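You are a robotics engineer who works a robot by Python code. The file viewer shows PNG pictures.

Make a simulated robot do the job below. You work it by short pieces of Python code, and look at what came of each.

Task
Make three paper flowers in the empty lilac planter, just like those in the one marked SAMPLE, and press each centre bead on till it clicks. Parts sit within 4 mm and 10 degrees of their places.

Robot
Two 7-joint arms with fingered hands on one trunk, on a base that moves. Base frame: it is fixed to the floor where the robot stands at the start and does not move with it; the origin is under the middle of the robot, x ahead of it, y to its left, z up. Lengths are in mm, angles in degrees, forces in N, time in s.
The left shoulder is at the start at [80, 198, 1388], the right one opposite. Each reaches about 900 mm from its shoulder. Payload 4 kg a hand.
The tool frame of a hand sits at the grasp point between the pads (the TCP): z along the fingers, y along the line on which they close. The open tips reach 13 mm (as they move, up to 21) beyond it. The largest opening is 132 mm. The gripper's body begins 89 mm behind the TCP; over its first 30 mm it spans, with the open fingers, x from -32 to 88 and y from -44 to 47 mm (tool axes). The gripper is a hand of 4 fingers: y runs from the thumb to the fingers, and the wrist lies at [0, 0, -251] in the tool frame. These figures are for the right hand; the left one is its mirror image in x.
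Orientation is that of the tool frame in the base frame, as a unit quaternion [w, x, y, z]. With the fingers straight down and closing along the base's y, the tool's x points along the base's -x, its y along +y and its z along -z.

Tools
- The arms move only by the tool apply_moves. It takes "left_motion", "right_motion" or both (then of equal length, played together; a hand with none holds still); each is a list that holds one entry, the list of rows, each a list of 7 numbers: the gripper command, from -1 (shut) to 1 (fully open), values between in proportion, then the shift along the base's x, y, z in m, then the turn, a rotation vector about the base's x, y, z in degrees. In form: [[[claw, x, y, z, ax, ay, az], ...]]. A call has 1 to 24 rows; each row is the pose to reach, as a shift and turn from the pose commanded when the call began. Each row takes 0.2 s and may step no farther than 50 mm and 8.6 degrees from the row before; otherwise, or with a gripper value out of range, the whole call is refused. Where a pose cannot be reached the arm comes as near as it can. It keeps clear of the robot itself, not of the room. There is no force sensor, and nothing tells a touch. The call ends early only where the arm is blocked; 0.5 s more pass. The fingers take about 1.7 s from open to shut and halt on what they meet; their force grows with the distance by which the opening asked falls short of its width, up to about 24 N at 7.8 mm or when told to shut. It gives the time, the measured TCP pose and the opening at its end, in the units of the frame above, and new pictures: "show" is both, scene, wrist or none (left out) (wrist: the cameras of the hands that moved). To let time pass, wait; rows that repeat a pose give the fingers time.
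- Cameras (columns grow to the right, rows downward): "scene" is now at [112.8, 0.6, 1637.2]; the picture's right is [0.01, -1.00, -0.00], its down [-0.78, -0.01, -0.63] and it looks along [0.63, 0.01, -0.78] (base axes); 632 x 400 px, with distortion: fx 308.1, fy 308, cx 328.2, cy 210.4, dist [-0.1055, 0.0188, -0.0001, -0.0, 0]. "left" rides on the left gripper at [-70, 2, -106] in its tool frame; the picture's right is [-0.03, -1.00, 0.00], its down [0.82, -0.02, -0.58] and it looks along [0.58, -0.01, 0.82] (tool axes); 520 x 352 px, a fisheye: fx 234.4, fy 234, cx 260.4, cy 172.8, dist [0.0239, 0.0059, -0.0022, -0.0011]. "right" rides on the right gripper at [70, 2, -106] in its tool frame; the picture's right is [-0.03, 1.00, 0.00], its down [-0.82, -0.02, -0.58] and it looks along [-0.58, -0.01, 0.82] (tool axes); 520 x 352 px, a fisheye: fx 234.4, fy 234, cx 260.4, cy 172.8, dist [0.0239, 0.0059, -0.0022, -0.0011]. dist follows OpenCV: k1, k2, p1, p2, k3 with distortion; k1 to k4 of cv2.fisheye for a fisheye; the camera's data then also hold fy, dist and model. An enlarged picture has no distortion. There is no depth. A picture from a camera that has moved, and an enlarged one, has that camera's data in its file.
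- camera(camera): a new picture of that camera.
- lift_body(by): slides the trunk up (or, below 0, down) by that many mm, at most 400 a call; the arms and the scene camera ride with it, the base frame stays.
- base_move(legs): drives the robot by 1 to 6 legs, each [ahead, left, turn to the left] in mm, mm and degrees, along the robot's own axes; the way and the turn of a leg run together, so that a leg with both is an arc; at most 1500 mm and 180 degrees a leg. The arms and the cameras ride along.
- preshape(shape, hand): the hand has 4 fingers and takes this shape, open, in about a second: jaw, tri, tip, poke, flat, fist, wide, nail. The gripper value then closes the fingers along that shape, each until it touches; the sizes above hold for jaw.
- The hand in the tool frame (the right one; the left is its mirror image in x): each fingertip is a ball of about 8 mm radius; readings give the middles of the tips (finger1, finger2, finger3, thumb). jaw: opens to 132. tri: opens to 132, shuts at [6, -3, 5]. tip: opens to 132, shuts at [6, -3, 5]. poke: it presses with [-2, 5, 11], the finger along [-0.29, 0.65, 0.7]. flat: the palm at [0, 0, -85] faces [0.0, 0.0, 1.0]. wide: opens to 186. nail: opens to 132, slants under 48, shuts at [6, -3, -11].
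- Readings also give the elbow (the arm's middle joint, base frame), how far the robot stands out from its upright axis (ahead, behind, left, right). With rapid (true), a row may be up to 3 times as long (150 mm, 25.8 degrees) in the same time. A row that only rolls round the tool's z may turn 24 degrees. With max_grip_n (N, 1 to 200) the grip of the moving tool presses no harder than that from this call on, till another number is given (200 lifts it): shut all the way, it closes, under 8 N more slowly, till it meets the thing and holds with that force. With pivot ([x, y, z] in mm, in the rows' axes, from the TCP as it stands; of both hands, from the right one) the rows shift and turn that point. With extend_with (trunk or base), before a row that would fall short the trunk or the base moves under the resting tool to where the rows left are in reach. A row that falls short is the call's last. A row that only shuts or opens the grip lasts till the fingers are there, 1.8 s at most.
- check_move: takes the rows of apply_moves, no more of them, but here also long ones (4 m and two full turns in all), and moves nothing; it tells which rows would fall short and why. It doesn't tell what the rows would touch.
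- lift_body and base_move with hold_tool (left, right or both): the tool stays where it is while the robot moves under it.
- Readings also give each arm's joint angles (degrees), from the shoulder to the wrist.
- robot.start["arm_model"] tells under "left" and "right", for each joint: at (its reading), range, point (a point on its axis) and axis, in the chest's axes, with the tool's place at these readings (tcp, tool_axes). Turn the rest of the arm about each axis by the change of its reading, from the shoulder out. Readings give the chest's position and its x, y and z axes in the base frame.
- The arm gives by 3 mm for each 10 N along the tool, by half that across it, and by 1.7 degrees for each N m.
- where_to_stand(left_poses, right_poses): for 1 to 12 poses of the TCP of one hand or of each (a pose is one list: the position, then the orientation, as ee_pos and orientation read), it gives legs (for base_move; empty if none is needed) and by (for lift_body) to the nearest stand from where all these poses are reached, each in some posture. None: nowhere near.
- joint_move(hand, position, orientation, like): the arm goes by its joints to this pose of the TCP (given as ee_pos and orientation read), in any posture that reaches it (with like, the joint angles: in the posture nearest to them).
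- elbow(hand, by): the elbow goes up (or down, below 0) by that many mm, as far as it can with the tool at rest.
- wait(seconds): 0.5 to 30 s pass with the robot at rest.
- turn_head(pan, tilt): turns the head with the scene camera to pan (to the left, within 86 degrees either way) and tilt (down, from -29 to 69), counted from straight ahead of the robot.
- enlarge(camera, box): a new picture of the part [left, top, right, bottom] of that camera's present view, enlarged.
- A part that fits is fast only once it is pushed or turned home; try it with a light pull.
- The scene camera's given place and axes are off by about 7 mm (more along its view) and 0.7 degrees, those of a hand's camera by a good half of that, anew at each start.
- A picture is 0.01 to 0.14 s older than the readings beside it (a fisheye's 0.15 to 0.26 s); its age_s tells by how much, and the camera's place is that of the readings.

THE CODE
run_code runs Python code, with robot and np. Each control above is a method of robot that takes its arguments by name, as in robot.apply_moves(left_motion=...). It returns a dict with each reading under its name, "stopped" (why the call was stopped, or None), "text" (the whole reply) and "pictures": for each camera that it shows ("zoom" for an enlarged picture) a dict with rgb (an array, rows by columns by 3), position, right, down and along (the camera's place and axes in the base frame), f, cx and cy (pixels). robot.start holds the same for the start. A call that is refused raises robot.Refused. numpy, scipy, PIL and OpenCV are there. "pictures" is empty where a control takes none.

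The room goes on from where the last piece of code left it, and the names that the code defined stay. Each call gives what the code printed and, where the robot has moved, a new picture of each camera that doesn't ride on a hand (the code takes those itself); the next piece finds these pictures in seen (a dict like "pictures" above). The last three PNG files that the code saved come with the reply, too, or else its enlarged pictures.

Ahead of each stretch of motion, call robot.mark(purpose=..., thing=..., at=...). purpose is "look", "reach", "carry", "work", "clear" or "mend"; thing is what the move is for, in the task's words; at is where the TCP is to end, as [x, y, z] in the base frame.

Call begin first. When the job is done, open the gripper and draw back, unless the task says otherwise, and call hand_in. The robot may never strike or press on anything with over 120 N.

Request:
begin()

```text
The code runs in /workdir/runs/start0.
time_s: 0.0
left_ee_pos: [311.9, 65.7, 986.5]
left_orientation: [-0.001, 0.0, 1.0, -0.001]
left_finger_gap: 131.9
left_shape: jaw
left_fingertips: [[-18.0, 74.1, 5.5], [17.9, 74.2, 5.3], [17.7, -74.2, 5.0], [-18.0, -73.8, 4.8]]
left_joint angles: [-29.8, -55.3, 81.7, 85.6, 121.1, 146.4, -119.1]
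left_elbow: [52.0, 212.0, 1158.4]
right_ee_pos: [380.7, -254.2, 987.9]
right_orientation: [0.0, 0.0, 1.0, -0.001]
right_finger_gap: 131.7
right_shape: jaw
right_fingertips: [[18.1, 74.1, 5.1], [-18.2, 74.0, 4.4], [-18.0, -73.7, 5.2], [18.0, -74.3, 5.0]]
right_joint angles: [10.9, -37.9, 70.4, 84.4, 109.9, 159.5, 9.0]
right_elbow: [95.6, -200.5, 1131.8]
trunk travel left (down, up): [-797.0, 43.0]
robot x, y, heading: [0.3, 2.1, 0.1]
stands out: [433.0, 275.0, 344.0, 339.0]
chest position: [0.3, 0.1, 1386.9]
chest axes: [[1.0, 0.0, -0.0008], [0.0, 1.0, 0.0002], [0.0008, -0.0002, 1.0]]
head pan, tilt: [0.7, 50.8]
at 0 s; pictures: scene
```

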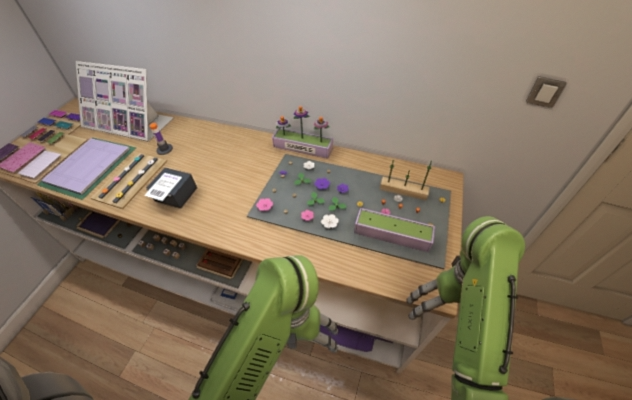

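```python
import os
from PIL import Image
print(robot.start.keys())
print({k:v for k,v in robot.start['pictures']['scene'].items() if k!='rgb'})
def save(p,name):
    Image.fromarray(np.asarray(p['rgb']).astype(np.uint8)).save(name)
Z={}
for n,b in [('sample',[260,95,350,165]),('mat',[245,150,365,235]),('mat2',[345,150,460,260])]:
    r=robot.enlarge(camera='scene',box=b)
    Z[n]=r['pictures']['zoom']
    print({k:v for k,v in Z[n].items() if k!='rgb'}, Z[n]['rgb'].shape)
    save(Z[n],n+'.png')
print(robot.start['arm_model'])
```

```text
dict_keys(['stopped', 'text', 'time_s', 'left_ee_pos', 'left_orientation', 'left_finger_gap', 'left_shape', 'left_fingertips', 'left_joint angles', 'left_elbow', 'right_ee_pos', 'right_orientation', 'right_finger_gap', 'right_shape', 'right_fingertips', 'right_joint angles', 'right_elbow', 'trunk travel left (down, up)', 'robot x, y, heading', 'stands out', 'chest position', 'chest axes', 'head pan, tilt', 'pictures', 'arm_model'])
{'position': array([1.1280e+02, 6.0000e-01, 1.6372e+03]), 'right': array([ 1.230e-02, -9.999e-01, -2.000e-04]), 'down': array([-0.7754, -0.0094, -0.6314]), 'along': array([ 0.6313,  0.0079, -0.7755]), 'f': 308.1, 'cx': 328.2, 'cy': 210.4, 'fy': 308.0, 'dist': array([-1.055e-01,  1.880e-02, -1.000e-04, -0.000e+00,  0.000e+00]), 'model': 'radial', 'age_s': 0.108}
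{'position': array([1.1280e+02, 6.0000e-01, 1.6372e+03]), 'right': array([ 1.230e-02, -9.999e-01, -2.000e-04]), 'down': array([-0.7754, -0.0094, -0.6314]), 'along': array([ 0.6313,  0.0079, -0.7755]), 'f': 1688.3, 'cx': 445.9, 'cy': 645.4, 'age_s': 0.108} (396, 632, 3)
{'position': array([1.1280e+02, 6.0000e-01, 1.6372e+03]), 'right': array([ 1.230e-02, -9.999e-01, -2.000e-04]), 'down': array([-0.7754, -0.0094, -0.6314]), 'along': array([ 0.6313,  0.0079, -0.7755]), 'f': 1418.6, 'cx': 424.5, 'cy': 281.7, 'age_s': 0.108} (396, 632, 3)
{'position': array([1.1280e+02, 6.0000e-01, 1.6372e+03]), 'right': array([ 1.230e-02, -9.999e-01, -2.000e-04]), 'down': array([-0.7754, -0.0094, -0.6314]), 'along': array([ 0.6313,  0.0079, -0.7755]), 'f': 1082.8, 'cx': 49.1, 'cy': 217.3, 'age_s': 0.108} (396, 632, 3)
{'left': {'at': [-29.79, -55.31, 81.72, 85.58, 121.12, 146.4, -119.09], 'range': [[-107.0, 107.0], [-66.0, 124.0], [-26.0, 95.0], [2.0, 147.0], [-164.0, 164.0], [-164.0, 164.0], [-172.0, 172.0]], 'point': [[78.7, 197.9, 100.2], [78.8, 197.9, 0.2], [-40.9, 266.4, -95.5], [52.0, 213.3, -229.8], [142.3, 161.6, -226.6], [309.2, 66.0, -148.7], [309.2, 66.0, -218.7]], 'axis': [[-0.0008, 0.0002, 1.0], [-0.4969, -0.8678, -0.0002], [-0.4969, -0.8678, -0.0002], [-0.4969, -0.8678, -0.0002], [-0.8044, 0.4606, -0.3752], [-0.4215, 0.7569, 0.4996], [-0.001, 0.0003, 1.0]], 'slides': [False, False, False, False, False, False, False], 'tcp': [309.4, 65.9, -400.1], 'tool_axes': [[-1.0, 0.0001, -0.0009], [0.0001, 1.0, -0.0003], [0.001, -0.0003, -1.0]]}, 'right': {'at': [10.91, -37.9, 70.36, 84.43, 109.92, 159.46, 9.01], 'range': [[-107.0, 107.0], [-66.0, 124.0], [-26.0, 95.0], [2.0, 147.0], [-164.0, 164.0], [-164.0, 164.0], [-172.0, 172.0]], 'point': [[78.7, -197.2, 100.3], [78.8, -197.2, 0.2], [-22.3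, -177.7, -132.4], [96.1, -200.6, -254.6], [197.6, -220.1, -242.5], [379.2, -255.1, -148.5], [379.3, -255.1, -218.5]], 'axis': [[0.0008, -0.0002, -1.0], [-0.1893, -0.9819, 0.0001], [-0.1893, -0.9819, 0.0001], [-0.1893, -0.9819, 0.0001], [0.8754, -0.1687, 0.453], [0.8558, 0.1355, -0.4992], [0.0012, -0.0002, -1.0]], 'slides': [False, False, False, False, False, False, False], 'tcp': [379.5, -255.2, -399.9], 'tool_axes': [[-1.0, 0.0001, -0.0012], [0.0001, 1.0, -0.0002], [0.0012, -0.0002, -1.0]]}}
at 0 s; pictures: sample.png, mat.png, mat2.png
```

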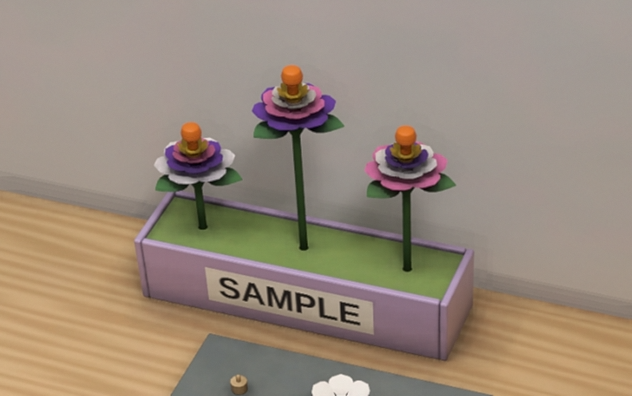

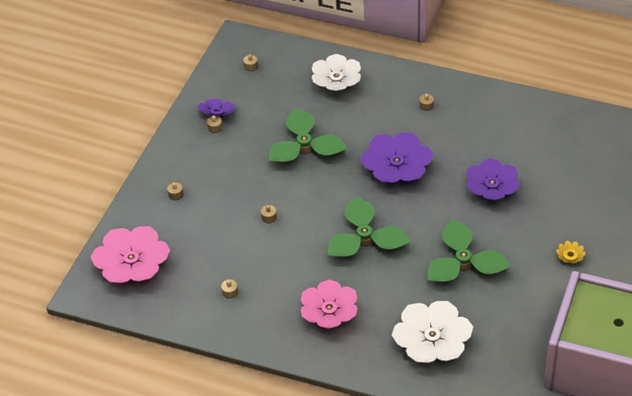

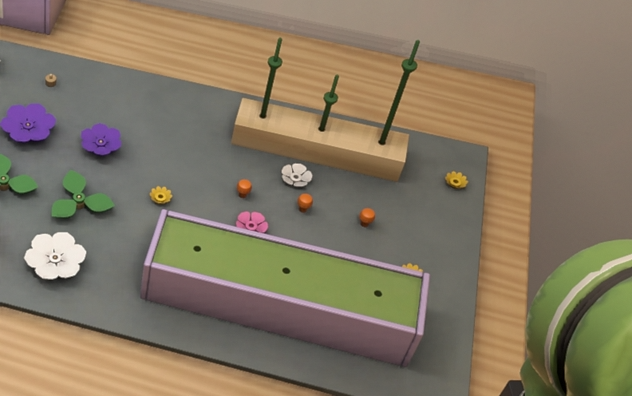

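```python
for n,b in [('card',[70,55,160,145]),('sample2',[272,102,332,140]),('stems',[375,155,440,200])]:
    r=robot.enlarge(camera='scene',box=b)
    Z[n]=r['pictures']['zoom']
    print({k:v for k,v in Z[n].items() if k in('f','cx','cy')}, Z[n]['rgb'].shape)
    save(Z[n],n+'.png')
```

```text
{'f': 1167.3, 'cx': 1188.9, 'cy': 652.8} (396, 632, 3)
{'f': 3095.1, 'cx': 583.3, 'cy': 1107.3} (396, 632, 3)
{'f': 2653.0, 'cx': -376.3, 'cy': 485.6} (396, 632, 3)
at 0 s; pictures: card.png, sample2.png, stems.png
```

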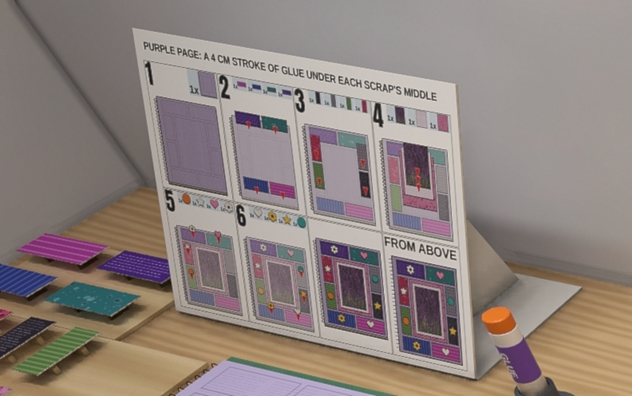

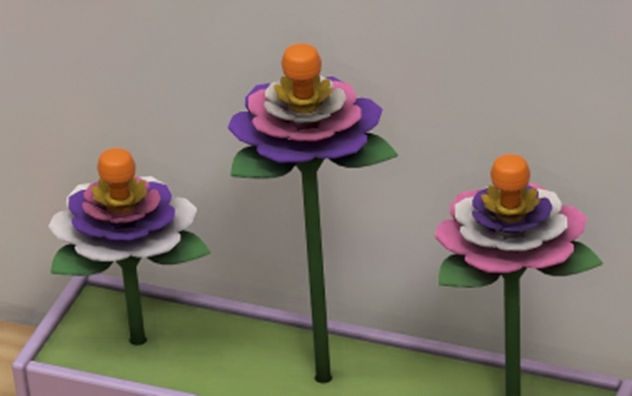

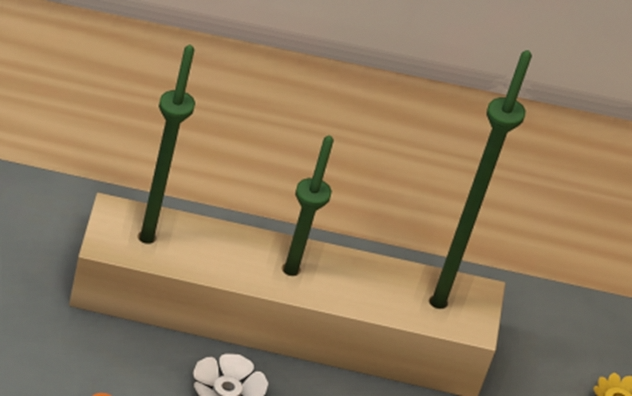

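```python
for n,b in [('a',[272,152,322,186]),('b',[252,182,312,220]),('c',[300,190,366,232])]:
    r=robot.enlarge(camera='scene',box=b)
    Z[n]=r['pictures']['zoom']
    print({k:v for k,v in Z[n].items() if k in('f','cx','cy')}, Z[n]['rgb'].shape)
    save(Z[n],n+'.png')
```

```text
{'f': 3542.4, 'cx': 676.8, 'cy': 677.1} (396, 632, 3)
{'f': 3183.5, 'cx': 796.5, 'cy': 295.9} (396, 632, 3)
{'f': 2890.8, 'cx': 270.7, 'cy': 192.2} (396, 632, 3)
at 0 s; pictures: a.png, b.png, c.png
```

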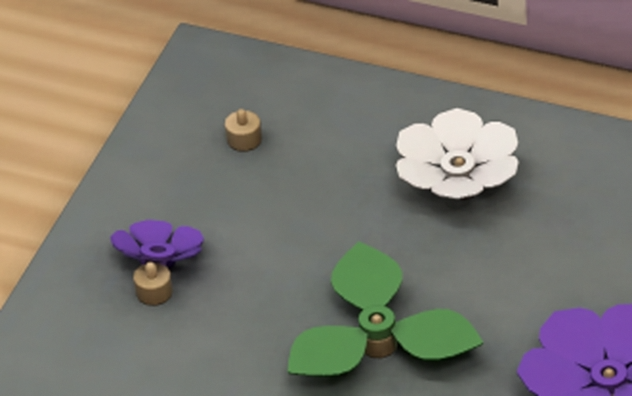

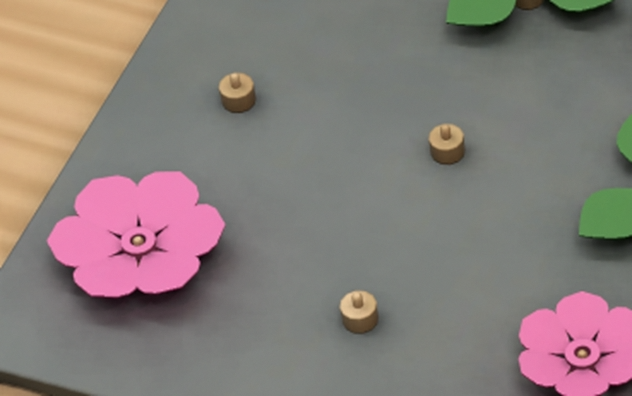

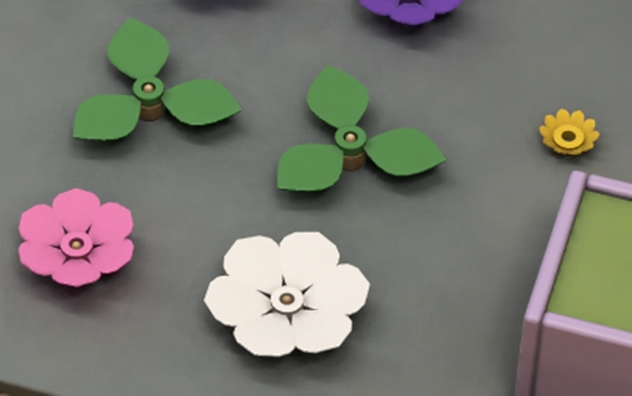

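```python
for n,b in [('d',[376,188,426,222]),('e',[286,103,316,123]),('f',[405,190,455,224])]:
    r=robot.enlarge(camera='scene',box=b)
    Z[n]=r['pictures']['zoom']
    print({k:v for k,v in Z[n].items() if k in('f','cx','cy')}, Z[n]['rgb'].shape)
    save(Z[n],n+'.png')
```

```text
{'f': 3542.4, 'cx': -528.3, 'cy': 260.7} (396, 632, 3)
{'f': 3953.8, 'cx': 670.2, 'cy': 1463.1} (396, 632, 3)
{'f': 3522.0, 'cx': -864.1, 'cy': 237.6} (396, 632, 3)
at 0 s; pictures: d.png, e.png, f.png
```

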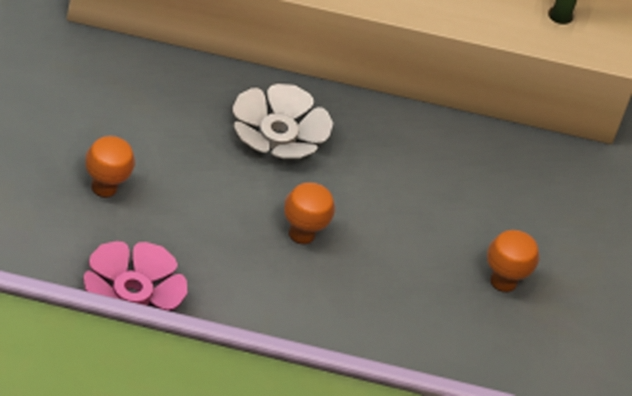

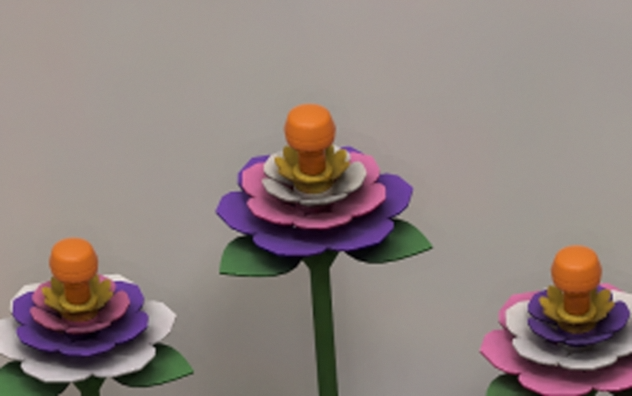

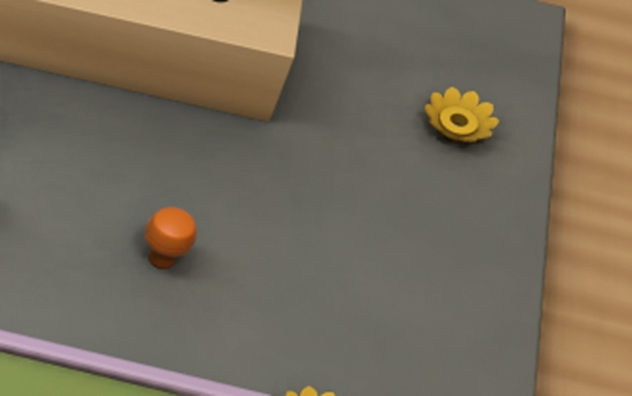

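```python
import pickle
PIC={}
for c in ['right','left','scene']:
    r=robot.camera(camera=c)
    p=r['pictures'][c]; PIC[c+'0']=p
    print({k:v for k,v in p.items() if k!='rgb'})
    Image.fromarray(p['rgb']).resize((p['rgb'].shape[1]*2,p['rgb'].shape[0]*2),Image.LANCZOS).save(c+'0.png')
print(r['text'])
```

```text
{'position': array([ 311.5, -254.8, 1094.2]), 'right': array([0.0256, 0.9997, 0.    ]), 'down': array([ 0.8164, -0.0209,  0.5772]), 'along': array([ 0.577 , -0.0148, -0.8166]), 'f': 234.4, 'cx': 260.4, 'cy': 172.8, 'fy': 234.0, 'dist': array([ 0.0239,  0.0059, -0.0022, -0.0011]), 'model': 'fisheye', 'age_s': 0.199}
{'position': array([ 379.6,   67.3, 1093.1]), 'right': array([ 2.570e-02, -9.997e-01,  2.000e-04]), 'down': array([-0.8161, -0.0208,  0.5775]), 'along': array([-0.5773, -0.0151, -0.8164]), 'f': 234.4, 'cx': 260.4, 'cy': 172.8, 'fy': 234.0, 'dist': array([ 0.0239,  0.0059, -0.0022, -0.0011]), 'model': 'fisheye', 'age_s': 0.229}
{'position': array([1.1280e+02, 6.0000e-01, 1.6372e+03]), 'right': array([ 1.230e-02, -9.999e-01, -2.000e-04]), 'down': array([-0.7754, -0.0094, -0.6314]), 'along': array([ 0.6313,  0.0079, -0.7755]), 'f': 308.1, 'cx': 328.2, 'cy': 210.4, 'fy': 308.0, 'dist': array([-1.055e-01,  1.880e-02, -1.000e-04, -0.000e+00,  0.000e+00]), 'model': 'radial', 'age_s': 0.108}
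taken
at 0 s; pictures: right0.png, left0.png, scene0.png
```

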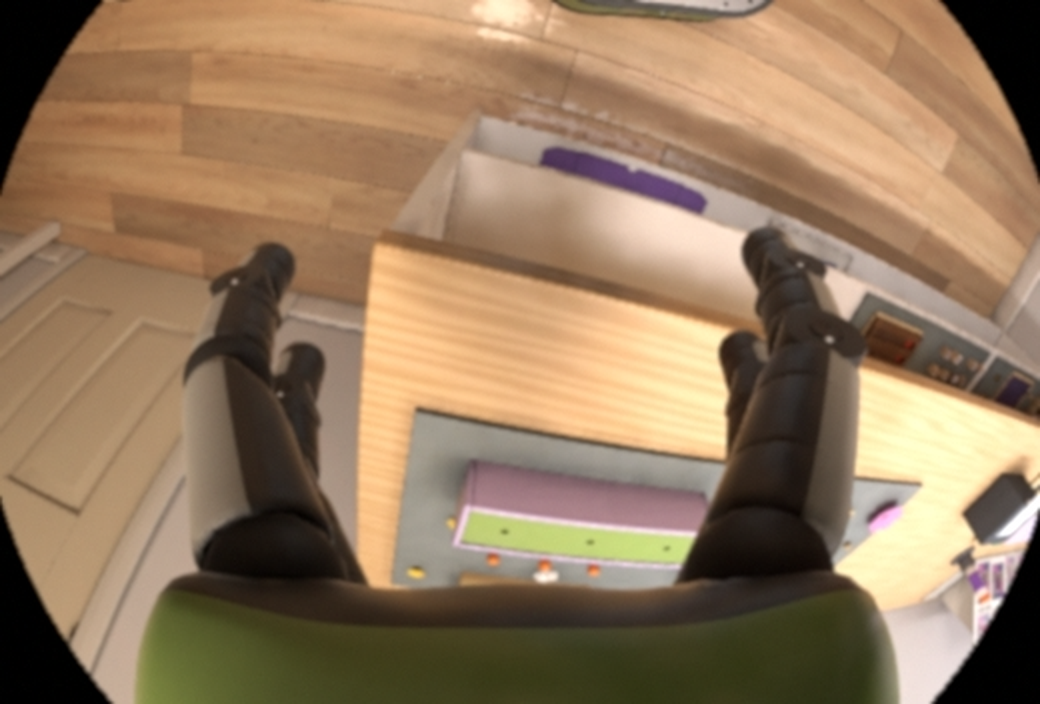

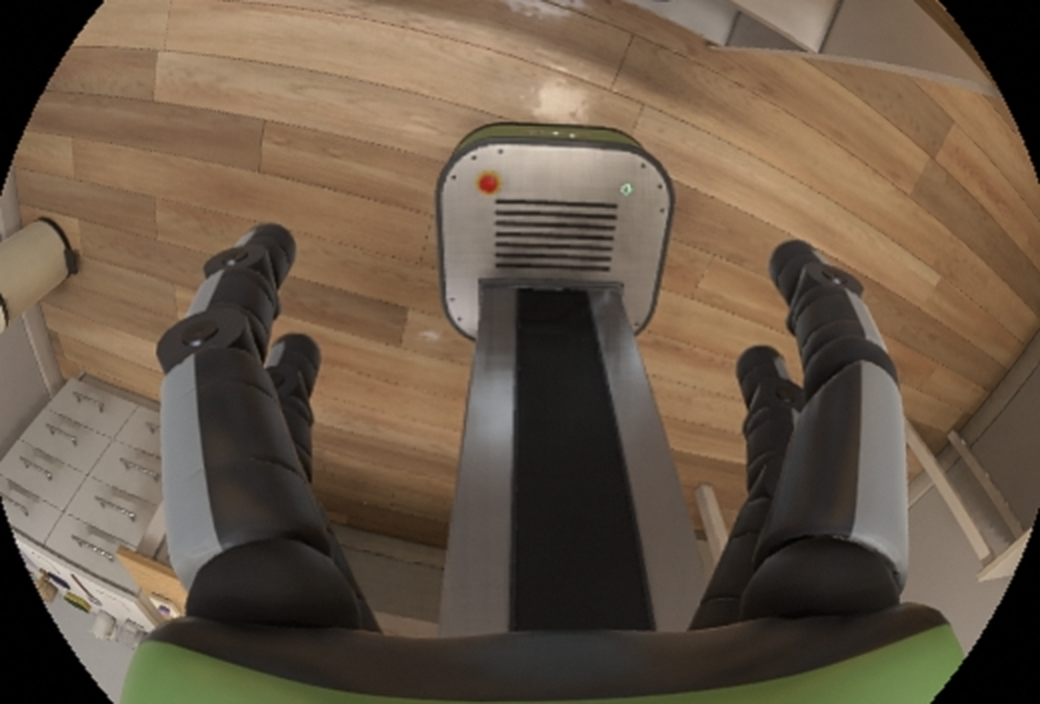

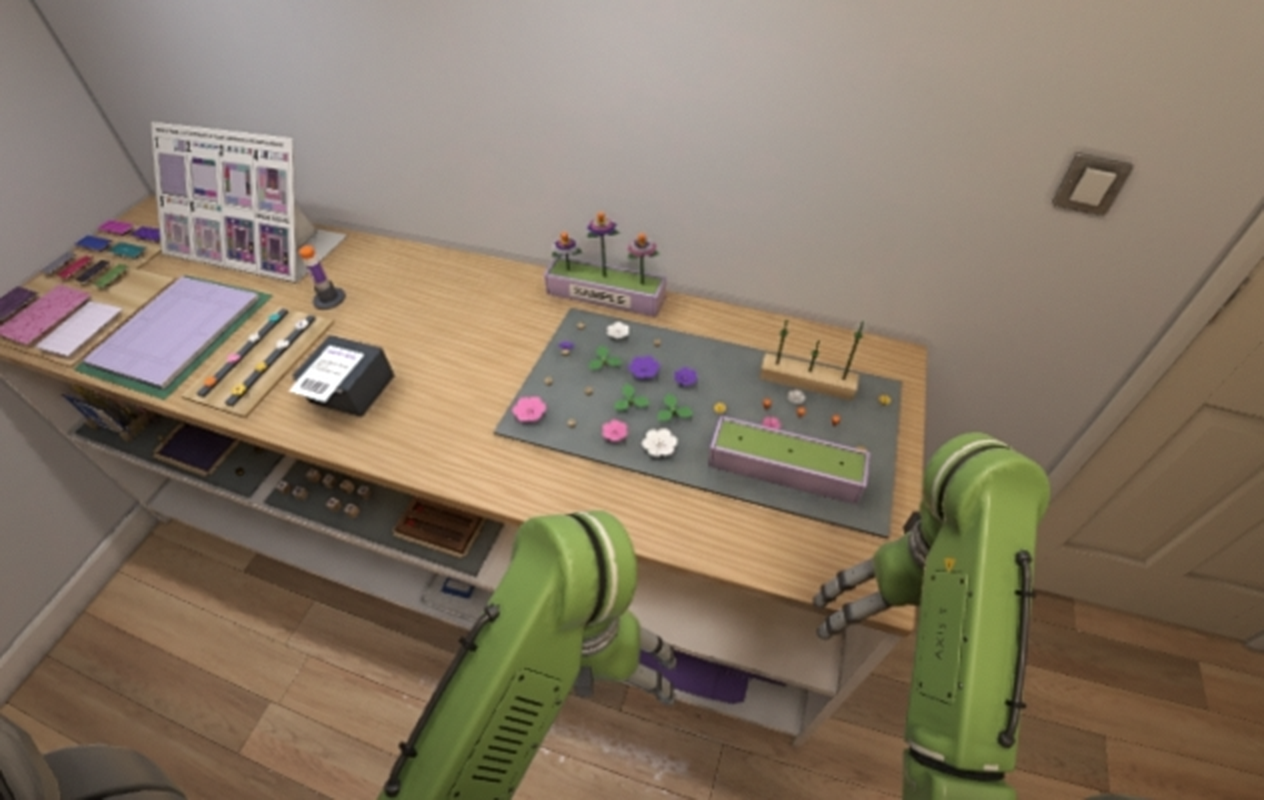

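```python
lib='''
import numpy as np, cv2
from PIL import Image, ImageDraw
from scipy.spatial.transform import Rotation as Rot
def save(p,name):
    Image.fromarray(np.asarray(p['rgb']).astype(np.uint8)).save(name)
def camR(p): 
    M=np.array([p['right'],p['down'],p['along']],float).T
    u,s,vt=np.linalg.svd(M); return u@vt
def ray(p,u,v):
    fy=p.get('fy',p['f'])
    if p.get('model')=='fisheye':
        K=np.array([[p['f'],0,p['cx']],[0,fy,p['cy']],[0,0,1.]])
        x,y=cv2.fisheye.undistortPoints(np.array([[[u,v]]],float),K,np.array(p['dist'],float))[0,0]
    elif p.get('model')=='radial':
        K=np.array([[p['f'],0,p['cx']],[0,fy,p['cy']],[0,0,1.]])
        x,y=cv2.undistortPointsIter(np.array([[[u,v]]],float),K,np.array(p['dist'],float),None,None,(3,100,1e-9))[0,0]
    else:
        x,y=(u-p['cx'])/p['f'],(v-p['cy'])/fy
    d=camR(p)@np.array([x,y,1.]); return np.array(p['position'],float), d/np.linalg.norm(d)
def proj(p,X):
    X=np.atleast_2d(np.array(X,float)); c=(X-np.array(p['position']))@camR(p)
    fy=p.get('fy',p['f']); x=c[:,0]/c[:,2]; y=c[:,1]/c[:,2]
    if p.get('model')=='fisheye':
        r=np.hypot(c[:,0],c[:,1]); th=np.arctan2(r,c[:,2]); k=p['dist']
        td=th*(1+k[0]*th**2+k[1]*th**4+k[2]*th**6+k[3]*th**8)
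        x=c[:,0]/np.maximum(r,1e-9)*td; y=c[:,1]/np.maximum(r,1e-9)*td
    elif p.get('model')=='radial':
        k=p['dist']; r2=x*x+y*y; s=1+k[0]*r2+k[1]*r2**2+k[4]*r2**3
        x,y=x*s+2*k[2]*x*y+k[3]*(r2+2*x*x), y*s+k[2]*(r2+2*y*y)+2*k[3]*x*y
    o=np.stack([p['f']*x+p['cx'],fy*y+p['cy']],1)
    return o[0] if len(o)==1 else o
def onz(p,u,v,z):
    o,d=ray(p,u,v); return o+d*(z-o[2])/d[2]
def tri(obs):
    A=np.zeros((3,3)); b=np.zeros(3); rs=[]
    for p,u,v in obs:
        o,d=ray(p,u,v); M=np.eye(3)-np.outer(d,d); A+=M; b+=M@o; rs.append((o,M))
    X=np.linalg.solve(A,b); return X,[round(float(np.linalg.norm(M@(X-o))),2) for o,M in rs]
def q2R(q): return Rot.from_quat([q[1],q[2],q[3],q[0]]).as_matrix()
def R2q(R):
    q=Rot.from_matrix(R).as_quat(); return [float(q[3]),float(q[0]),float(q[1]),float(q[2])]
np.set_printoptions(precision=2,suppress=True,linewidth=160)
'''
open('lib.py','w').write(lib); exec(lib)
r=robot.enlarge(camera='right',box=[190,195,360,300]); Z['r0']=r['pictures']['zoom']; save(Z['r0'],'r0.png')
r=robot.enlarge(camera='scene',box=[345,195,460,270]); Z['s0']=r['pictures']['zoom']; save(Z['s0'],'s0.png')
print({k:v for k,v in Z['r0'].items() if k!='rgb'},Z['r0']['rgb'].shape)
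```

```text
{'position': array([ 311.5, -254.8, 1094.2]), 'right': array([0.03, 1.  , 0.  ]), 'down': array([ 0.82, -0.02,  0.58]), 'along': array([ 0.58, -0.01, -0.82]), 'f': 618.1, 'cx': 210.9, 'cy': 32.8, 'age_s': 0.199} (520, 520, 3)
at 0 s; pictures: r0.png, s0.png
```

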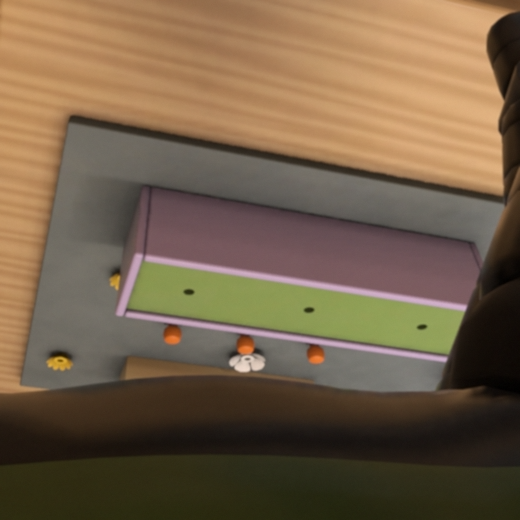

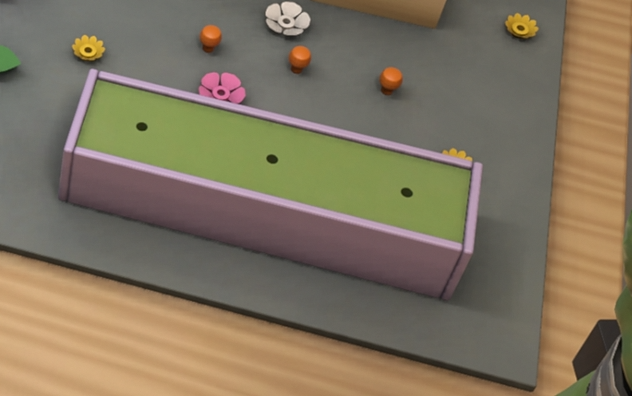

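```python
s,rr=Z['s0'],Z['r0']
for n,a,b in [('h_L',(142,126.5),(422,327)),('h_M',(272,159),(309,310)),('h_R',(406.5,192),(189,292)),('matc',(534,386),(70,121)),('bead1',(211,36),(316,353)),('bead2',(300,57),(246,344)),('bead3',(391,78),(173,335)),('crownR',(521,27),(60,361)),('planter_bot',(450,297),(147,186))]:
    print(n,*tri([(s,*a),(rr,*b)]))
```

```text
h_L [ 701.76 -125.61  875.01] [2.71, 2.71]
h_M [ 676.1  -200.81  877.52] [2.69, 2.69]
h_R [ 649.65 -274.72  881.28] [2.16, 2.16]
matc [ 545.05 -336.29  843.2 ] [2.43, 2.43]
bead1 [ 805.07 -182.39  838.6 ] [1.74, 1.74]
bead2 [ 785.08 -238.29  841.33] [1.74, 1.74]
bead3 [ 765.09 -293.58  844.54] [1.63, 1.63]
crownR [ 814.62 -389.35  838.32] [0.75, 0.75]
planter_bot [ 603.68 -300.41  840.06] [1.01, 1.01]
at 0 s; pictures: none, as the robot has not moved
```

```python
S=PIC['scene0']
z0=830
pts={'tab_FR':(910,630),'tab_F2':(500,515),'tab_F3':(100,397),'tab_BR':(927,345),'mat_FL':(496,433),'mat_FR':(888,531),'mat_BR':(902,378),'mat_BL':(571,309)}
W={k:onz(S,u/2,v/2,z0) for k,(u,v) in pts.items()}
for k in W: print(k,W[k])
for a,b in [('tab_FR','tab_F2'),('tab_F2','tab_F3'),('mat_FR','mat_FL'),('mat_BR','mat_BL'),('mat_FR','mat_BR'),('mat_FL','mat_BL')]:
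    d=W[b]-W[a]; print(a,b,np.linalg.norm(d),np.degrees(np.arctan2(d[1],d[0])))
m=Z['mat']
P0={'pinkL':(131,257),'pinkM':(329,307),'whiteL':(432,334),'leafA':(304,140),'leafB':(364,230),'leafC':(463,256),'purpL':(397,160),'purpM':(492,182),'whiteM':(336,75),'purpS':(216,109),'crownA':(571,253)}
for k,(u,v) in P0.items(): print(k,onz(m,u,v,z0+15))
m=Z['mat2']
for k,(u,v,h) in {'whiteS':(296,177,8),'pinkS':(252,223,8),'crownB':(456,181,8),'stemM':(264,115,35),'stemS':(323,129,35),'stemL':(383,142,35)}.items(): print(k,onz(m,u,v,z0+h))
m=Z['sample']
for k,(u,v,h) in {'S1':(202,228,45),'S2':(303,248,45),'S3':(407,269,45)}.items(): print(k,onz(m,u,v,z0+h))
print(robot.start['text'])
```

```text
tab_FR [ 408.36 -339.35  830.  ]
tab_F2 [583.01 243.47 830.  ]
tab_F3 [ 815.6  1073.46  830.  ]
tab_BR [ 964.36 -509.49  830.  ]
mat_FL [740.33 277.07 830.  ]
mat_FR [ 561.15 -340.79  830.  ]
mat_BR [ 876.04 -437.82  830.  ]
mat_BL [1055.57  182.73  830.  ]
tab_FR tab_F2 608.4327259668208 73.31907074510073
tab_F2 tab_F3 861.9627760994383 74.34526227698845
mat_FR mat_FL 643.3091699739203 73.82755285707914
mat_BR mat_BL 645.9986931919392 73.86505251481655
mat_FR mat_BR 329.50040900369197 -17.126959477700773
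mat_FL mat_BL 329.0437952548249 -16.659948177147715
pinkL [778.4  223.36 845.  ]
pinkM [733.76  76.18 845.  ]
whiteL [710.65   2.86 845.  ]
leafA [899.82 104.89 845.  ]
leafB [806.67  54.19 845.  ]
leafC [782.3  -19.16 845.  ]
purpL [878.97  31.46 845.  ]
purpM [856.56 -41.67 845.  ]
whiteM [974.63  83.66 845.  ]
purpS [933.73 177.53 845.  ]
crownA [786.13 -98.24 845.  ]
whiteS [ 817.38 -232.93  838.  ]
pinkS [ 758.8 -183.6  838. ]
crownB [ 814.06 -388.76  838.  ]
stemM [ 875.46 -203.98  865.  ]
stemS [ 856.87 -259.91  865.  ]
stemL [ 840.05 -315.8   865.  ]
S1 [1123.47  190.97  875.  ]
S2 [1101.12  115.82  875.  ]
S3 [1078.2    40.28  875.  ]
time_s: 0.0
left_ee_pos: [311.9, 65.7, 986.5]
left_orientation: [-0.001, 0.0, 1.0, -0.001]
left_finger_gap: 131.9
left_shape: jaw
left_fingertips: [[-18.0, 74.1, 5.5], [17.9, 74.2, 5.3], [17.7, -74.2, 5.0], [-18.0, -73.8, 4.8]]
left_joint angles: [-29.8, -55.3, 81.7, 85.6, 121.1, 146.4, -119.1]
left_elbow: [52.0, 212.0, 1158.4]
right_ee_pos: [380.7, -254.2, 987.9]
right_orientation: [0.0, 0.0, 1.0, -0.001]
right_finger_gap: 131.7
right_shape: jaw
right_fingertips: [[18.1, 74.1, 5.1], [-18.2, 74.0, 4.4], [-18.0, -73.7, 5.2], [18.0, -74.3, 5.0]]
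right_joint angles: [10.9, -37.9, 70.4, 84.4, 109.9, 159.5, 9.0]
right_elbow: [95.6, -200.5, 1131.8]
trunk travel left (down, up): [-797.0, 43.0]
robot x, y, heading: [0.3, 2.1, 0.1]
stands out: [433.0, 275.0, 344.0, 339.0]
chest position: [0.3, 0.1, 1386.9]
chest axes: [[1.0, 0.0, -0.0008], [0.0, 1.0, 0.0002], [0.0008, -0.0002, 1.0]]
head pan, tilt: [0.7, 50.8]
at 0 s; pictures: none, as the robot has not moved
```

```python
TH=np.radians(-16.3)
ea=np.array([np.cos(TH),np.sin(TH),0]); el=np.array([-np.sin(TH),np.cos(TH),0]); ez=np.array([0,0,1.])
def toT(X): X=np.array(X,float); return np.array([X@ea,X@el,X[2]])
def frT(a,l,z): return a*ea+l*el+z*ez
R0,L0=PIC['right0'],PIC['left0']
print('foot',toT(onz(S,797/2,745/2,0)),toT(onz(R0,480/2,114/2,0)))
X,e=tri([(S,838/2,692/2),(R0,461/2,151/2)]);print('shelf corner',toT(X),e)
X,e=tri([(S,910/2,630/2),(R0,374/2,240/2)]);print('table corner',toT(X),e)
for z in (200,300,400): print(z,onz(L0,555/2,140/2,z),onz(L0,555/2,124/2,z-100),onz(L0,445/2,200/2,z),onz(L0,672/2,200/2,z),onz(R0,690/2,14/2,z))
def Rtool(yaw):  # yaw of tool x axis in table frame (deg), fingers down
    a=TH+np.radians(yaw); x=np.array([np.cos(a),np.sin(a),0]); z=np.array([0,0,-1.]); return np.array([x,np.cross(z,x),z]).T
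def pose(a,l,z,yaw): return list(frT(a,l,z))+R2q(Rtool(yaw))
for yaw in (180,90,0,-90):
    ps=[pose(896,50,950,yaw),pose(896,-70,1020,yaw),pose(891,-144,840,yaw),pose(705,-80,1000,yaw),pose(705,80,950,yaw),pose(835,277,850,yaw),pose(685,433,850,yaw),pose(912,354,850,yaw),pose(846,433,840,yaw)]
    try:
        r=robot.where_to_stand(right_poses=ps); print(yaw,r['text'])
    except Exception as e: print(yaw,e)
```

```text
foot [ 500.42 -208.94    0.  ] [ 524.02 -211.4     0.  ]
shelf corner [ 525.53 -208.42  400.42] [3.64, 3.64]
table corner [ 523.6  -232.32  763.13] [4.55, 4.55]
200 [220.85  -0.93 200.  ] [237.4   -6.88 100.  ] [ 96.83 209.5  200.  ] [ 115.89 -244.65  200.  ] [220.81  51.48 200.  ]
300 [238.63   6.71 300.  ] [251.72   0.59 200.  ] [128.49 193.58 300.  ] [ 145.42 -209.72  300.  ] [230.96  17.23 300.  ]
400 [256.4   14.35 400.  ] [266.04   8.06 300.  ] [160.15 177.66 400.  ] [ 174.95 -174.79  400.  ] [241.1  -17.02 400.  ]
180 legs: None
by: None
90 legs: None
by: None
0 legs: None
by: None
-90 legs: None
by: None
at 0 s; pictures: scene
```

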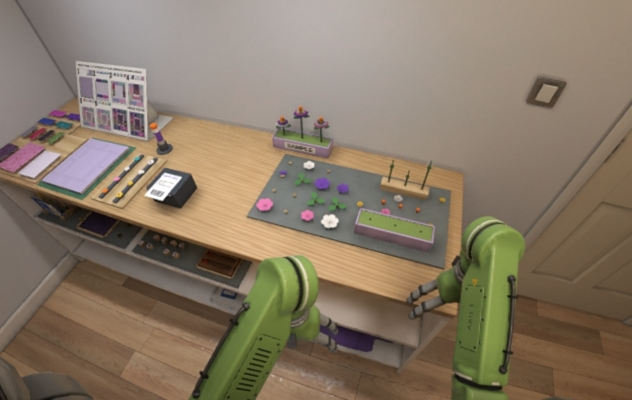

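```python
from scipy.optimize import least_squares
AM=robot.start['arm_model']
def fk(hand,q,full=False):
    m=AM[hand]; R=np.eye(3); t=np.zeros(3); P=[]
    for i in range(7):
        ax=np.array(m['axis'][i]); ax=ax/np.linalg.norm(ax); p=np.array(m['point'][i])
        P.append(R@p+t)
        Ri=Rot.from_rotvec(ax*np.radians(q[i]-m['at'][i])).as_matrix()
        t=t+R@(p-Ri@p); R=R@Ri
    X=R@np.array(m['tcp'])+t; Rt=R@np.array(m['tool_axes']).T
    return (X,Rt,np.array(P)) if full else (X,Rt)
def ik(hand,X,R,q0=None,w=0.002):
    m=AM[hand]; rg=np.array(m['range']); q0=np.array(m['at'] if q0 is None else q0,float)
    q0=np.clip(q0,rg[:,0]+2.1,rg[:,1]-2.1)
    def f(q):
        x,r=fk(hand,q); return np.r_[x-X,Rot.from_matrix(r@R.T).as_rotvec()*300,w*(q-q0)]
    s=least_squares(f,q0,bounds=(rg[:,0]+2,rg[:,1]-2),max_nfev=80)
    return s.x,np.linalg.norm(s.fun[:6])
def Rc(yaw):
    a=np.radians(yaw); x=np.array([np.cos(a),np.sin(a),0]); z=np.array([0,0,-1.]); return np.array([x,np.cross(z,x),z]).T
for dz in (-540,-450,-400,-350,-300,-250,-200):
    row=[]
    for d in (400,450,500,550,580,600,620,640):
        q,e=ik('right',np.array([79+d,-197,dz]),Rc(180)); row.append(round(e,1))
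    print(dz,row,q)
```

```text
-540 [np.float64(0.0), np.float64(0.0), np.float64(0.0), np.float64(0.0), np.float64(1.1), np.float64(15.5), np.float64(30.0), np.float64(44.6)] [ -0.03  64.82 -12.09  18.85 157.7   78.74  67.7 ]
-450 [np.float64(0.0), np.float64(0.0), np.float64(0.0), np.float64(0.0), np.float64(0.0), np.float64(0.0), np.float64(3.5), np.float64(18.5)] [ -0.03  72.42 -12.09  18.85 152.64  91.98  62.64]
-400 [np.float64(0.0), np.float64(0.0), np.float64(0.0), np.float64(0.0), np.float64(0.0), np.float64(0.0), np.float64(0.0), np.float64(8.2)] [ -0.03  76.75 -12.09  18.85 149.52  99.3   59.53]
-350 [np.float64(0.0), np.float64(0.0), np.float64(0.0), np.float64(0.0), np.float64(0.0), np.float64(0.0), np.float64(0.0), np.float64(0.8)] [ -0.02  81.12 -12.06  18.86 146.19 106.51  56.2 ]
-300 [np.float64(10.8), np.float64(0.0), np.float64(0.0), np.float64(0.0), np.float64(0.0), np.float64(0.0), np.float64(0.0), np.float64(0.0)] [ -0.02  74.47  -0.5   24.11 138.24 121.49  48.26]
-250 [np.float64(46.3), np.float64(10.7), np.float64(0.0), np.float64(0.0), np.float64(0.0), np.float64(0.0), np.float64(0.0), np.float64(0.0)] [ -0.02  76.89   1.74  24.93 132.78 130.35  42.79]
-200 [np.float64(79.1), np.float64(33.0), np.float64(0.0), np.float64(0.0), np.float64(0.0), np.float64(0.0), np.float64(0.0), np.float64(0.0)] [ -0.02  83.53  -0.34  23.59 128.91 136.05  38.92]
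at 0 s; pictures: none, as the robot has not moved
```

```python
r=robot.enlarge(camera='right',box=[165,45,275,155]); Z['r1']=r['pictures']['zoom']; save(Z['r1'],'r1.png')
r=robot.enlarge(camera='scene',box=[350,280,480,385]); Z['s1']=r['pictures']['zoom']; save(Z['s1'],'s1.png')
r=robot.enlarge(camera='right',box=[400,200,500,300]); Z['r2']=r['pictures']['zoom']; save(Z['r2'],'r2.png')
```

```text
at 0 s; pictures: r1.png, s1.png, r2.png
```

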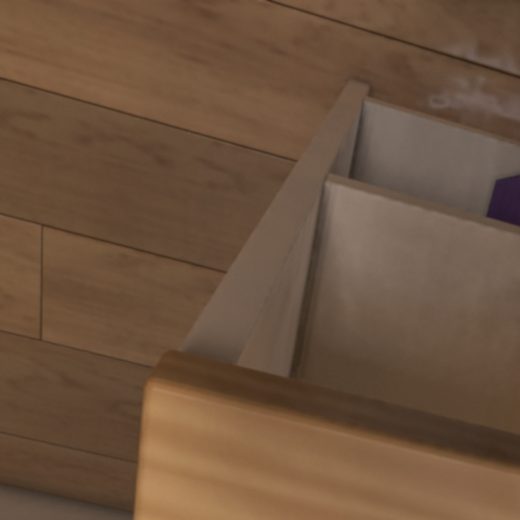

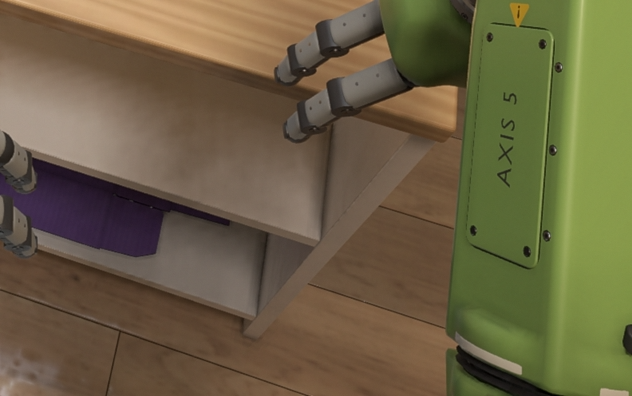

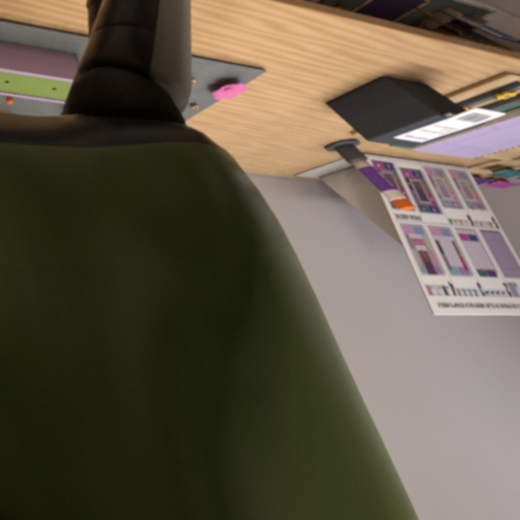

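```python
def corr(p,d):
    q=dict(p); R=camR(p); q['position']=np.array(p['position'])+R@d[:3]
    R2=R@Rot.from_rotvec(np.radians(d[3:6])).as_matrix(); q['right'],q['down'],q['along']=R2.T; return q
obs={'foot':[('s1',258,338),('r1',350,79)],'foot2':[('s1',244,335),('r1',368,84)],
'shelf':[('s1',319,242),('r1',327,180)],'tcb':[('s1',446,140),('r1',168,351)],'tct':[('s1',457,128),('r1',148,381)],
'matFL':[('mat',49,311),('r2',265,70)],'matFR':[('s0',534,385),('r0',70,121)],'matBR':[('mat2',487,147),('r0',21,384)],
'hL':[('s0',142,126.5),('r0',422,327)],'hM':[('s0',272,159),('r0',309,310)],'hR':[('s0',406.5,192),('r0',189,292)],
'b1':[('s0',211,36),('r0',316,353)],'b2':[('s0',300,57),('r0',246,344)],'b3':[('s0',391,78),('r0',173,335)]}
names=list(obs); X0=np.array([tri([(Z[n],u,v) for n,u,v in obs[k]])[0] for k in names])
def res(x):
    ds,dr=x[:6],x[6:12]; X=dict(zip(names,x[12:].reshape(-1,3))); r=[ds/np.array([4,4,6,.4,.4,.4]),dr/np.array([2.3,2.3,3,.25,.25,.25])]
    for k in names:
        for n,u,v in obs[k]:
            p=corr(Z[n],dr if n[0]=='r' else ds); r.append((proj(p,X[k])-[u,v])/(1.0 if k[0] in 'hb' else 2.5))
    z=lambda k:X[k][2]
    r.append(np.array([z('foot')/2,z('foot2')/2,(z('hL')-z('hM'))/.2,(z('hR')-z('hM'))/.2,(z('b1')-z('b2'))/.2,(z('b3')-z('b2'))/.2,(z('matFL')-z('matFR'))/.2,(z('matBR')-z('matFR'))/.2]))
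    return np.concatenate(r)
s=least_squares(res,np.r_[np.zeros(12),X0.ravel()],loss='soft_l1')
print(s.x[:6],s.x[6:12],s.cost)
for k,X in zip(names,s.x[12:].reshape(-1,3)): print(k,toT(X))
DS,DR=s.x[:6],s.x[6:12]
```

```text
[ 0.23 -2.3   2.56  0.22 -0.   -0.41] [ 0.05 -0.67 -0.63 -0.04  0.11  0.16] 2.8969675935449715
foot [ 512.14 -221.6    -0.  ]
foot2 [ 511.25 -202.52   -0.05]
shelf [ 514.26 -199.05  447.48]
tcb [ 496.8  -215.51  809.04]
tct [ 496.58 -215.4   834.04]
matFL [643.45 482.84 819.82]
matFR [ 641.82 -172.91  819.82]
matBR [ 978.52 -174.25  819.82]
hL [716.3   79.6  873.08]
hM [715.71   0.03 873.09]
hR [715.41 -79.53 873.09]
b1 [834.9   54.47 834.99]
b2 [834.68  -5.15 835.  ]
b3 [834.99 -64.83 835.02]
at 0 s; pictures: none, as the robot has not moved
```

```python
def zoom_at(cam,X,half,name=None,ref=None):
    p=ref if ref is not None else robot.camera(camera=cam)['pictures'][cam]
    u,v=proj(p,X); H,Wd=p['rgb'].shape[:2]
    hv=half*(0.63 if cam=='scene' else 1)
    b=[max(0,u-half),max(0,v-hv),min(Wd,u+half),min(H,v+hv)]
    z=robot.enlarge(camera=cam,box=[float(x) for x in b])['pictures']['zoom']
    if name: Z[name]=z
    return z
Sc=corr(S,DS)
m=corr(Z['mat'],DS)
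PT={}
for k,(u,v) in P0.items(): PT[k]=toT(onz(m,u,v,828 if k in('purpS','crownA') else 835))
m=corr(Z['mat2'],DS)
for k,(u,v,h) in {'whiteS':(296,177,827),'pinkS':(252,223,827),'crownB':(456,181,827),'crownC':(411,273,827),'stemM':(264,115,850),'stemS':(323,129,850),'stemL':(383,142,850)}.items(): PT[k]=toT(onz(m,u,v,h))
m=corr(Z['sample'],DS)
for k,(u,v,h) in {'S1':(202,228,870),'S2':(303,248,870),'S3':(407,269,870)}.items(): PT[k]=toT(onz(m,u,v,h))
PT.update(b1=np.array([835,54.5,835]),b2=np.array([834.7,-5.2,835]),b3=np.array([835,-64.8,835]),hL=np.array([716.3,79.6,873]),hM=np.array([715.7,0,873]),hR=np.array([715.4,-79.5,873]))
for k in PT: print(k,PT[k])
def height_over(p,u,v,XT):
    o,d=ray(p,u,v); B=frT(*XT); t=((B-o)[:2]@d[:2])/(d[:2]@d[:2]); return toT(o+t*d)
m=corr(Z['sample2'],DS)
for k,uv in [('S1',(116,166)),('S2',(301,62)),('S3',(510,173))]: print(k,'bead',height_over(m,*uv,PT[k]))
m=corr(Z['stems'],DS)
for k,uvs in [('stemM',[(148,237),(177,102),(189,47)]),('stemS',[(291,270),(314,191),(329,139)]),('stemL',[(438,302),(506,112),(527,54)])]:
    for uv in uvs: print(k,height_over(m,*uv,PT[k]))
V0={}
for k in PT:
    X=frT(*PT[k])
    if k[0]=='S': X=X+[0,0,{'S1':55,'S2':115,'S3':85}[k]]
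    if k.startswith('stem'): X=X+[0,0,50]
    V0[k]=zoom_at('scene',X,40 if k.startswith('stem') else 22,ref=Sc)
Image.fromarray(np.vstack([V0[k]['rgb'] for k in('S1','S2','S3')])).save('samples.png')
```

```text
pinkL [697.58 439.98 835.  ]
pinkM [697.26 284.18 835.  ]
whiteL [696.25 206.24 835.  ]
leafA [850.86 360.52 835.  ]
leafB [774.85 284.08 835.  ]
leafC [772.64 205.72 835.  ]
purpL [852.14 283.1  835.  ]
purpM [851.8  205.47 835.  ]
whiteM [930.21 361.75 835.  ]
purpS [869.13 444.49 828.  ]
crownA [805.67 130.77 828.  ]
whiteS [870.78   7.82 827.  ]
pinkS [798.89  38.87 827.  ]
crownB [ 913.62 -145.3   827.  ]
crownC [ 784.16 -113.29  827.  ]
stemM [923.6   53.18 850.  ]
stemS [921.93  -7.15 850.  ]
stemL [921.99 -66.96 850.  ]
S1 [1038.41  506.82  870.  ]
S2 [1038.79  427.76  870.  ]
S3 [1038.73  348.12  870.  ]
b1 [835.   54.5 835. ]
b2 [834.7  -5.2 835. ]
b3 [835.  -64.8 835. ]
hL [716.3  79.6 873. ]
hM [715.7   0.  873. ]
hR [715.4 -79.5 873. ]
S1 bead [1038.87  505.9   951.22]
S2 bead [1039.26  426.64 1010.34]
S3 bead [1038.98  347.39  980.37]
stemM [923.58  53.89 848.59]
stemM [923.57  54.28 923.91]
stemM [923.57  54.35 952.38]
stemS [922.    -5.77 849.06]
stemS [921.99  -5.94 894.33]
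stemS [921.99  -6.   922.56]
stemL [922.15 -65.67 848.9 ]
stemL [922.09 -66.1  953.37]
stemL [922.07 -66.3  982.25]
at 0 s; pictures: samples.png
```

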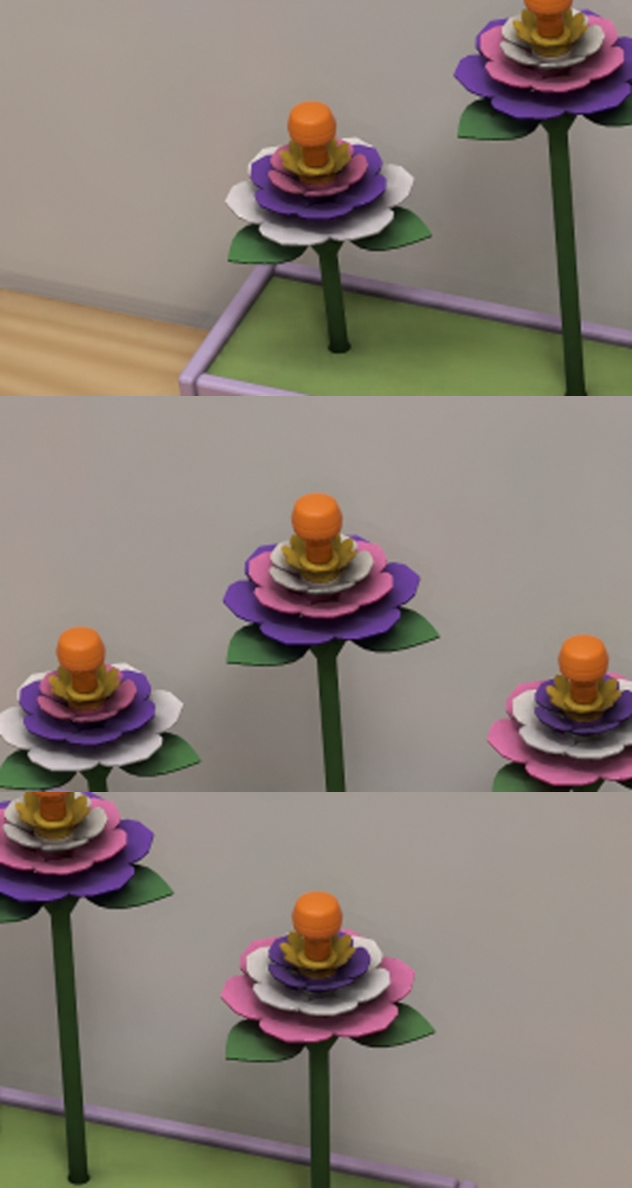

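```python
Z['lb']=robot.enlarge(camera='left',box=[210,45,350,185])['pictures']['zoom']; save(Z['lb'],'lb.png')
Z['rb']=robot.enlarge(camera='right',box=[265,0,400,40])['pictures']['zoom']; save(Z['rb'],'rb.png')
for hand,ps in [('right',[pose(922,-7,900,180),pose(922,53,930,180),pose(914,-145,830,180),pose(716,-80,980,180)]),('left',[pose(930,362,840,180),pose(716,-80,980,180),pose(697,440,840,180)])]:
    r=robot.where_to_stand(**{hand+'_poses':ps}); print(hand,r['text'])
```

```text
right legs: [[225.0, 0.0, 0.0], [0.0, 0.0, 30.0]]
by: 0.0
left legs: [[225.0, 0.0, 0.0], [0.0, 0.0, -30.0]]
by: -200.0
at 0 s; pictures: scene, lb.png, rb.png
```

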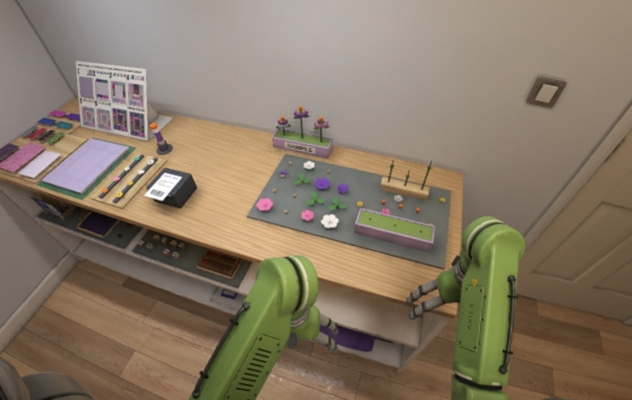

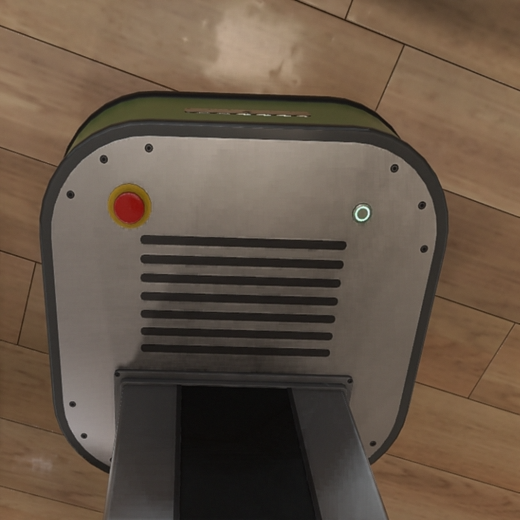

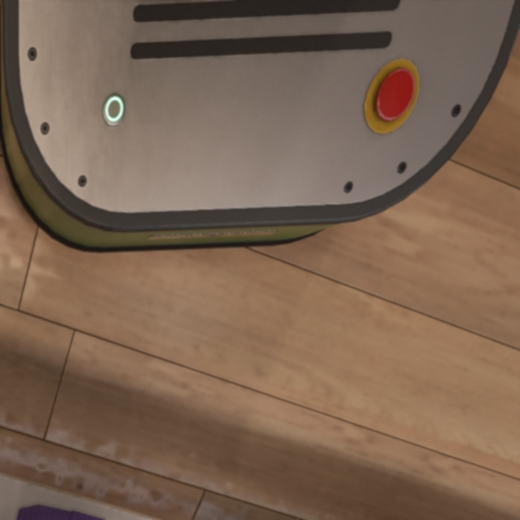

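```python
a,b=Z['lb'],Z['rb']
for n,p,q in [('led',(362,213),(114,109)),('s1',(149,148),(348,187)),('s2',(104,159),(402,168)),('s3',(394,168),(82,181)),('s4',(422,205),(45,128))]:
    X,e=tri([(a,*p),(b,*q)]); print(n,X,e)
z=X[2]
print(onz(a,250,124,z),onz(b,220,226,z),onz(a,250,94,40),onz(b,170,249,40))
print(onz(a,41,230,z),onz(a,447,230,z))
```

```text
led [ 143.59 -133.52  255.61] [2.87, 2.87]
s1 [201.86  98.86 249.62] [3.66, 3.66]
s2 [189.83 146.29 250.04] [3.71, 3.71]
s3 [ 190.86 -159.77  255.16] [2.71, 2.71]
s4 [ 154.47 -196.46  257.68] [2.68, 2.68]
[232.69  -4.93 257.68] [224.53 -21.33 257.68] [229.01 -21.09  40.  ] [222.26 -19.66  40.  ]
[119.77 216.69 257.68] [ 131.21 -229.89  257.68]
at 0 s; pictures: none, as the robot has not moved
```

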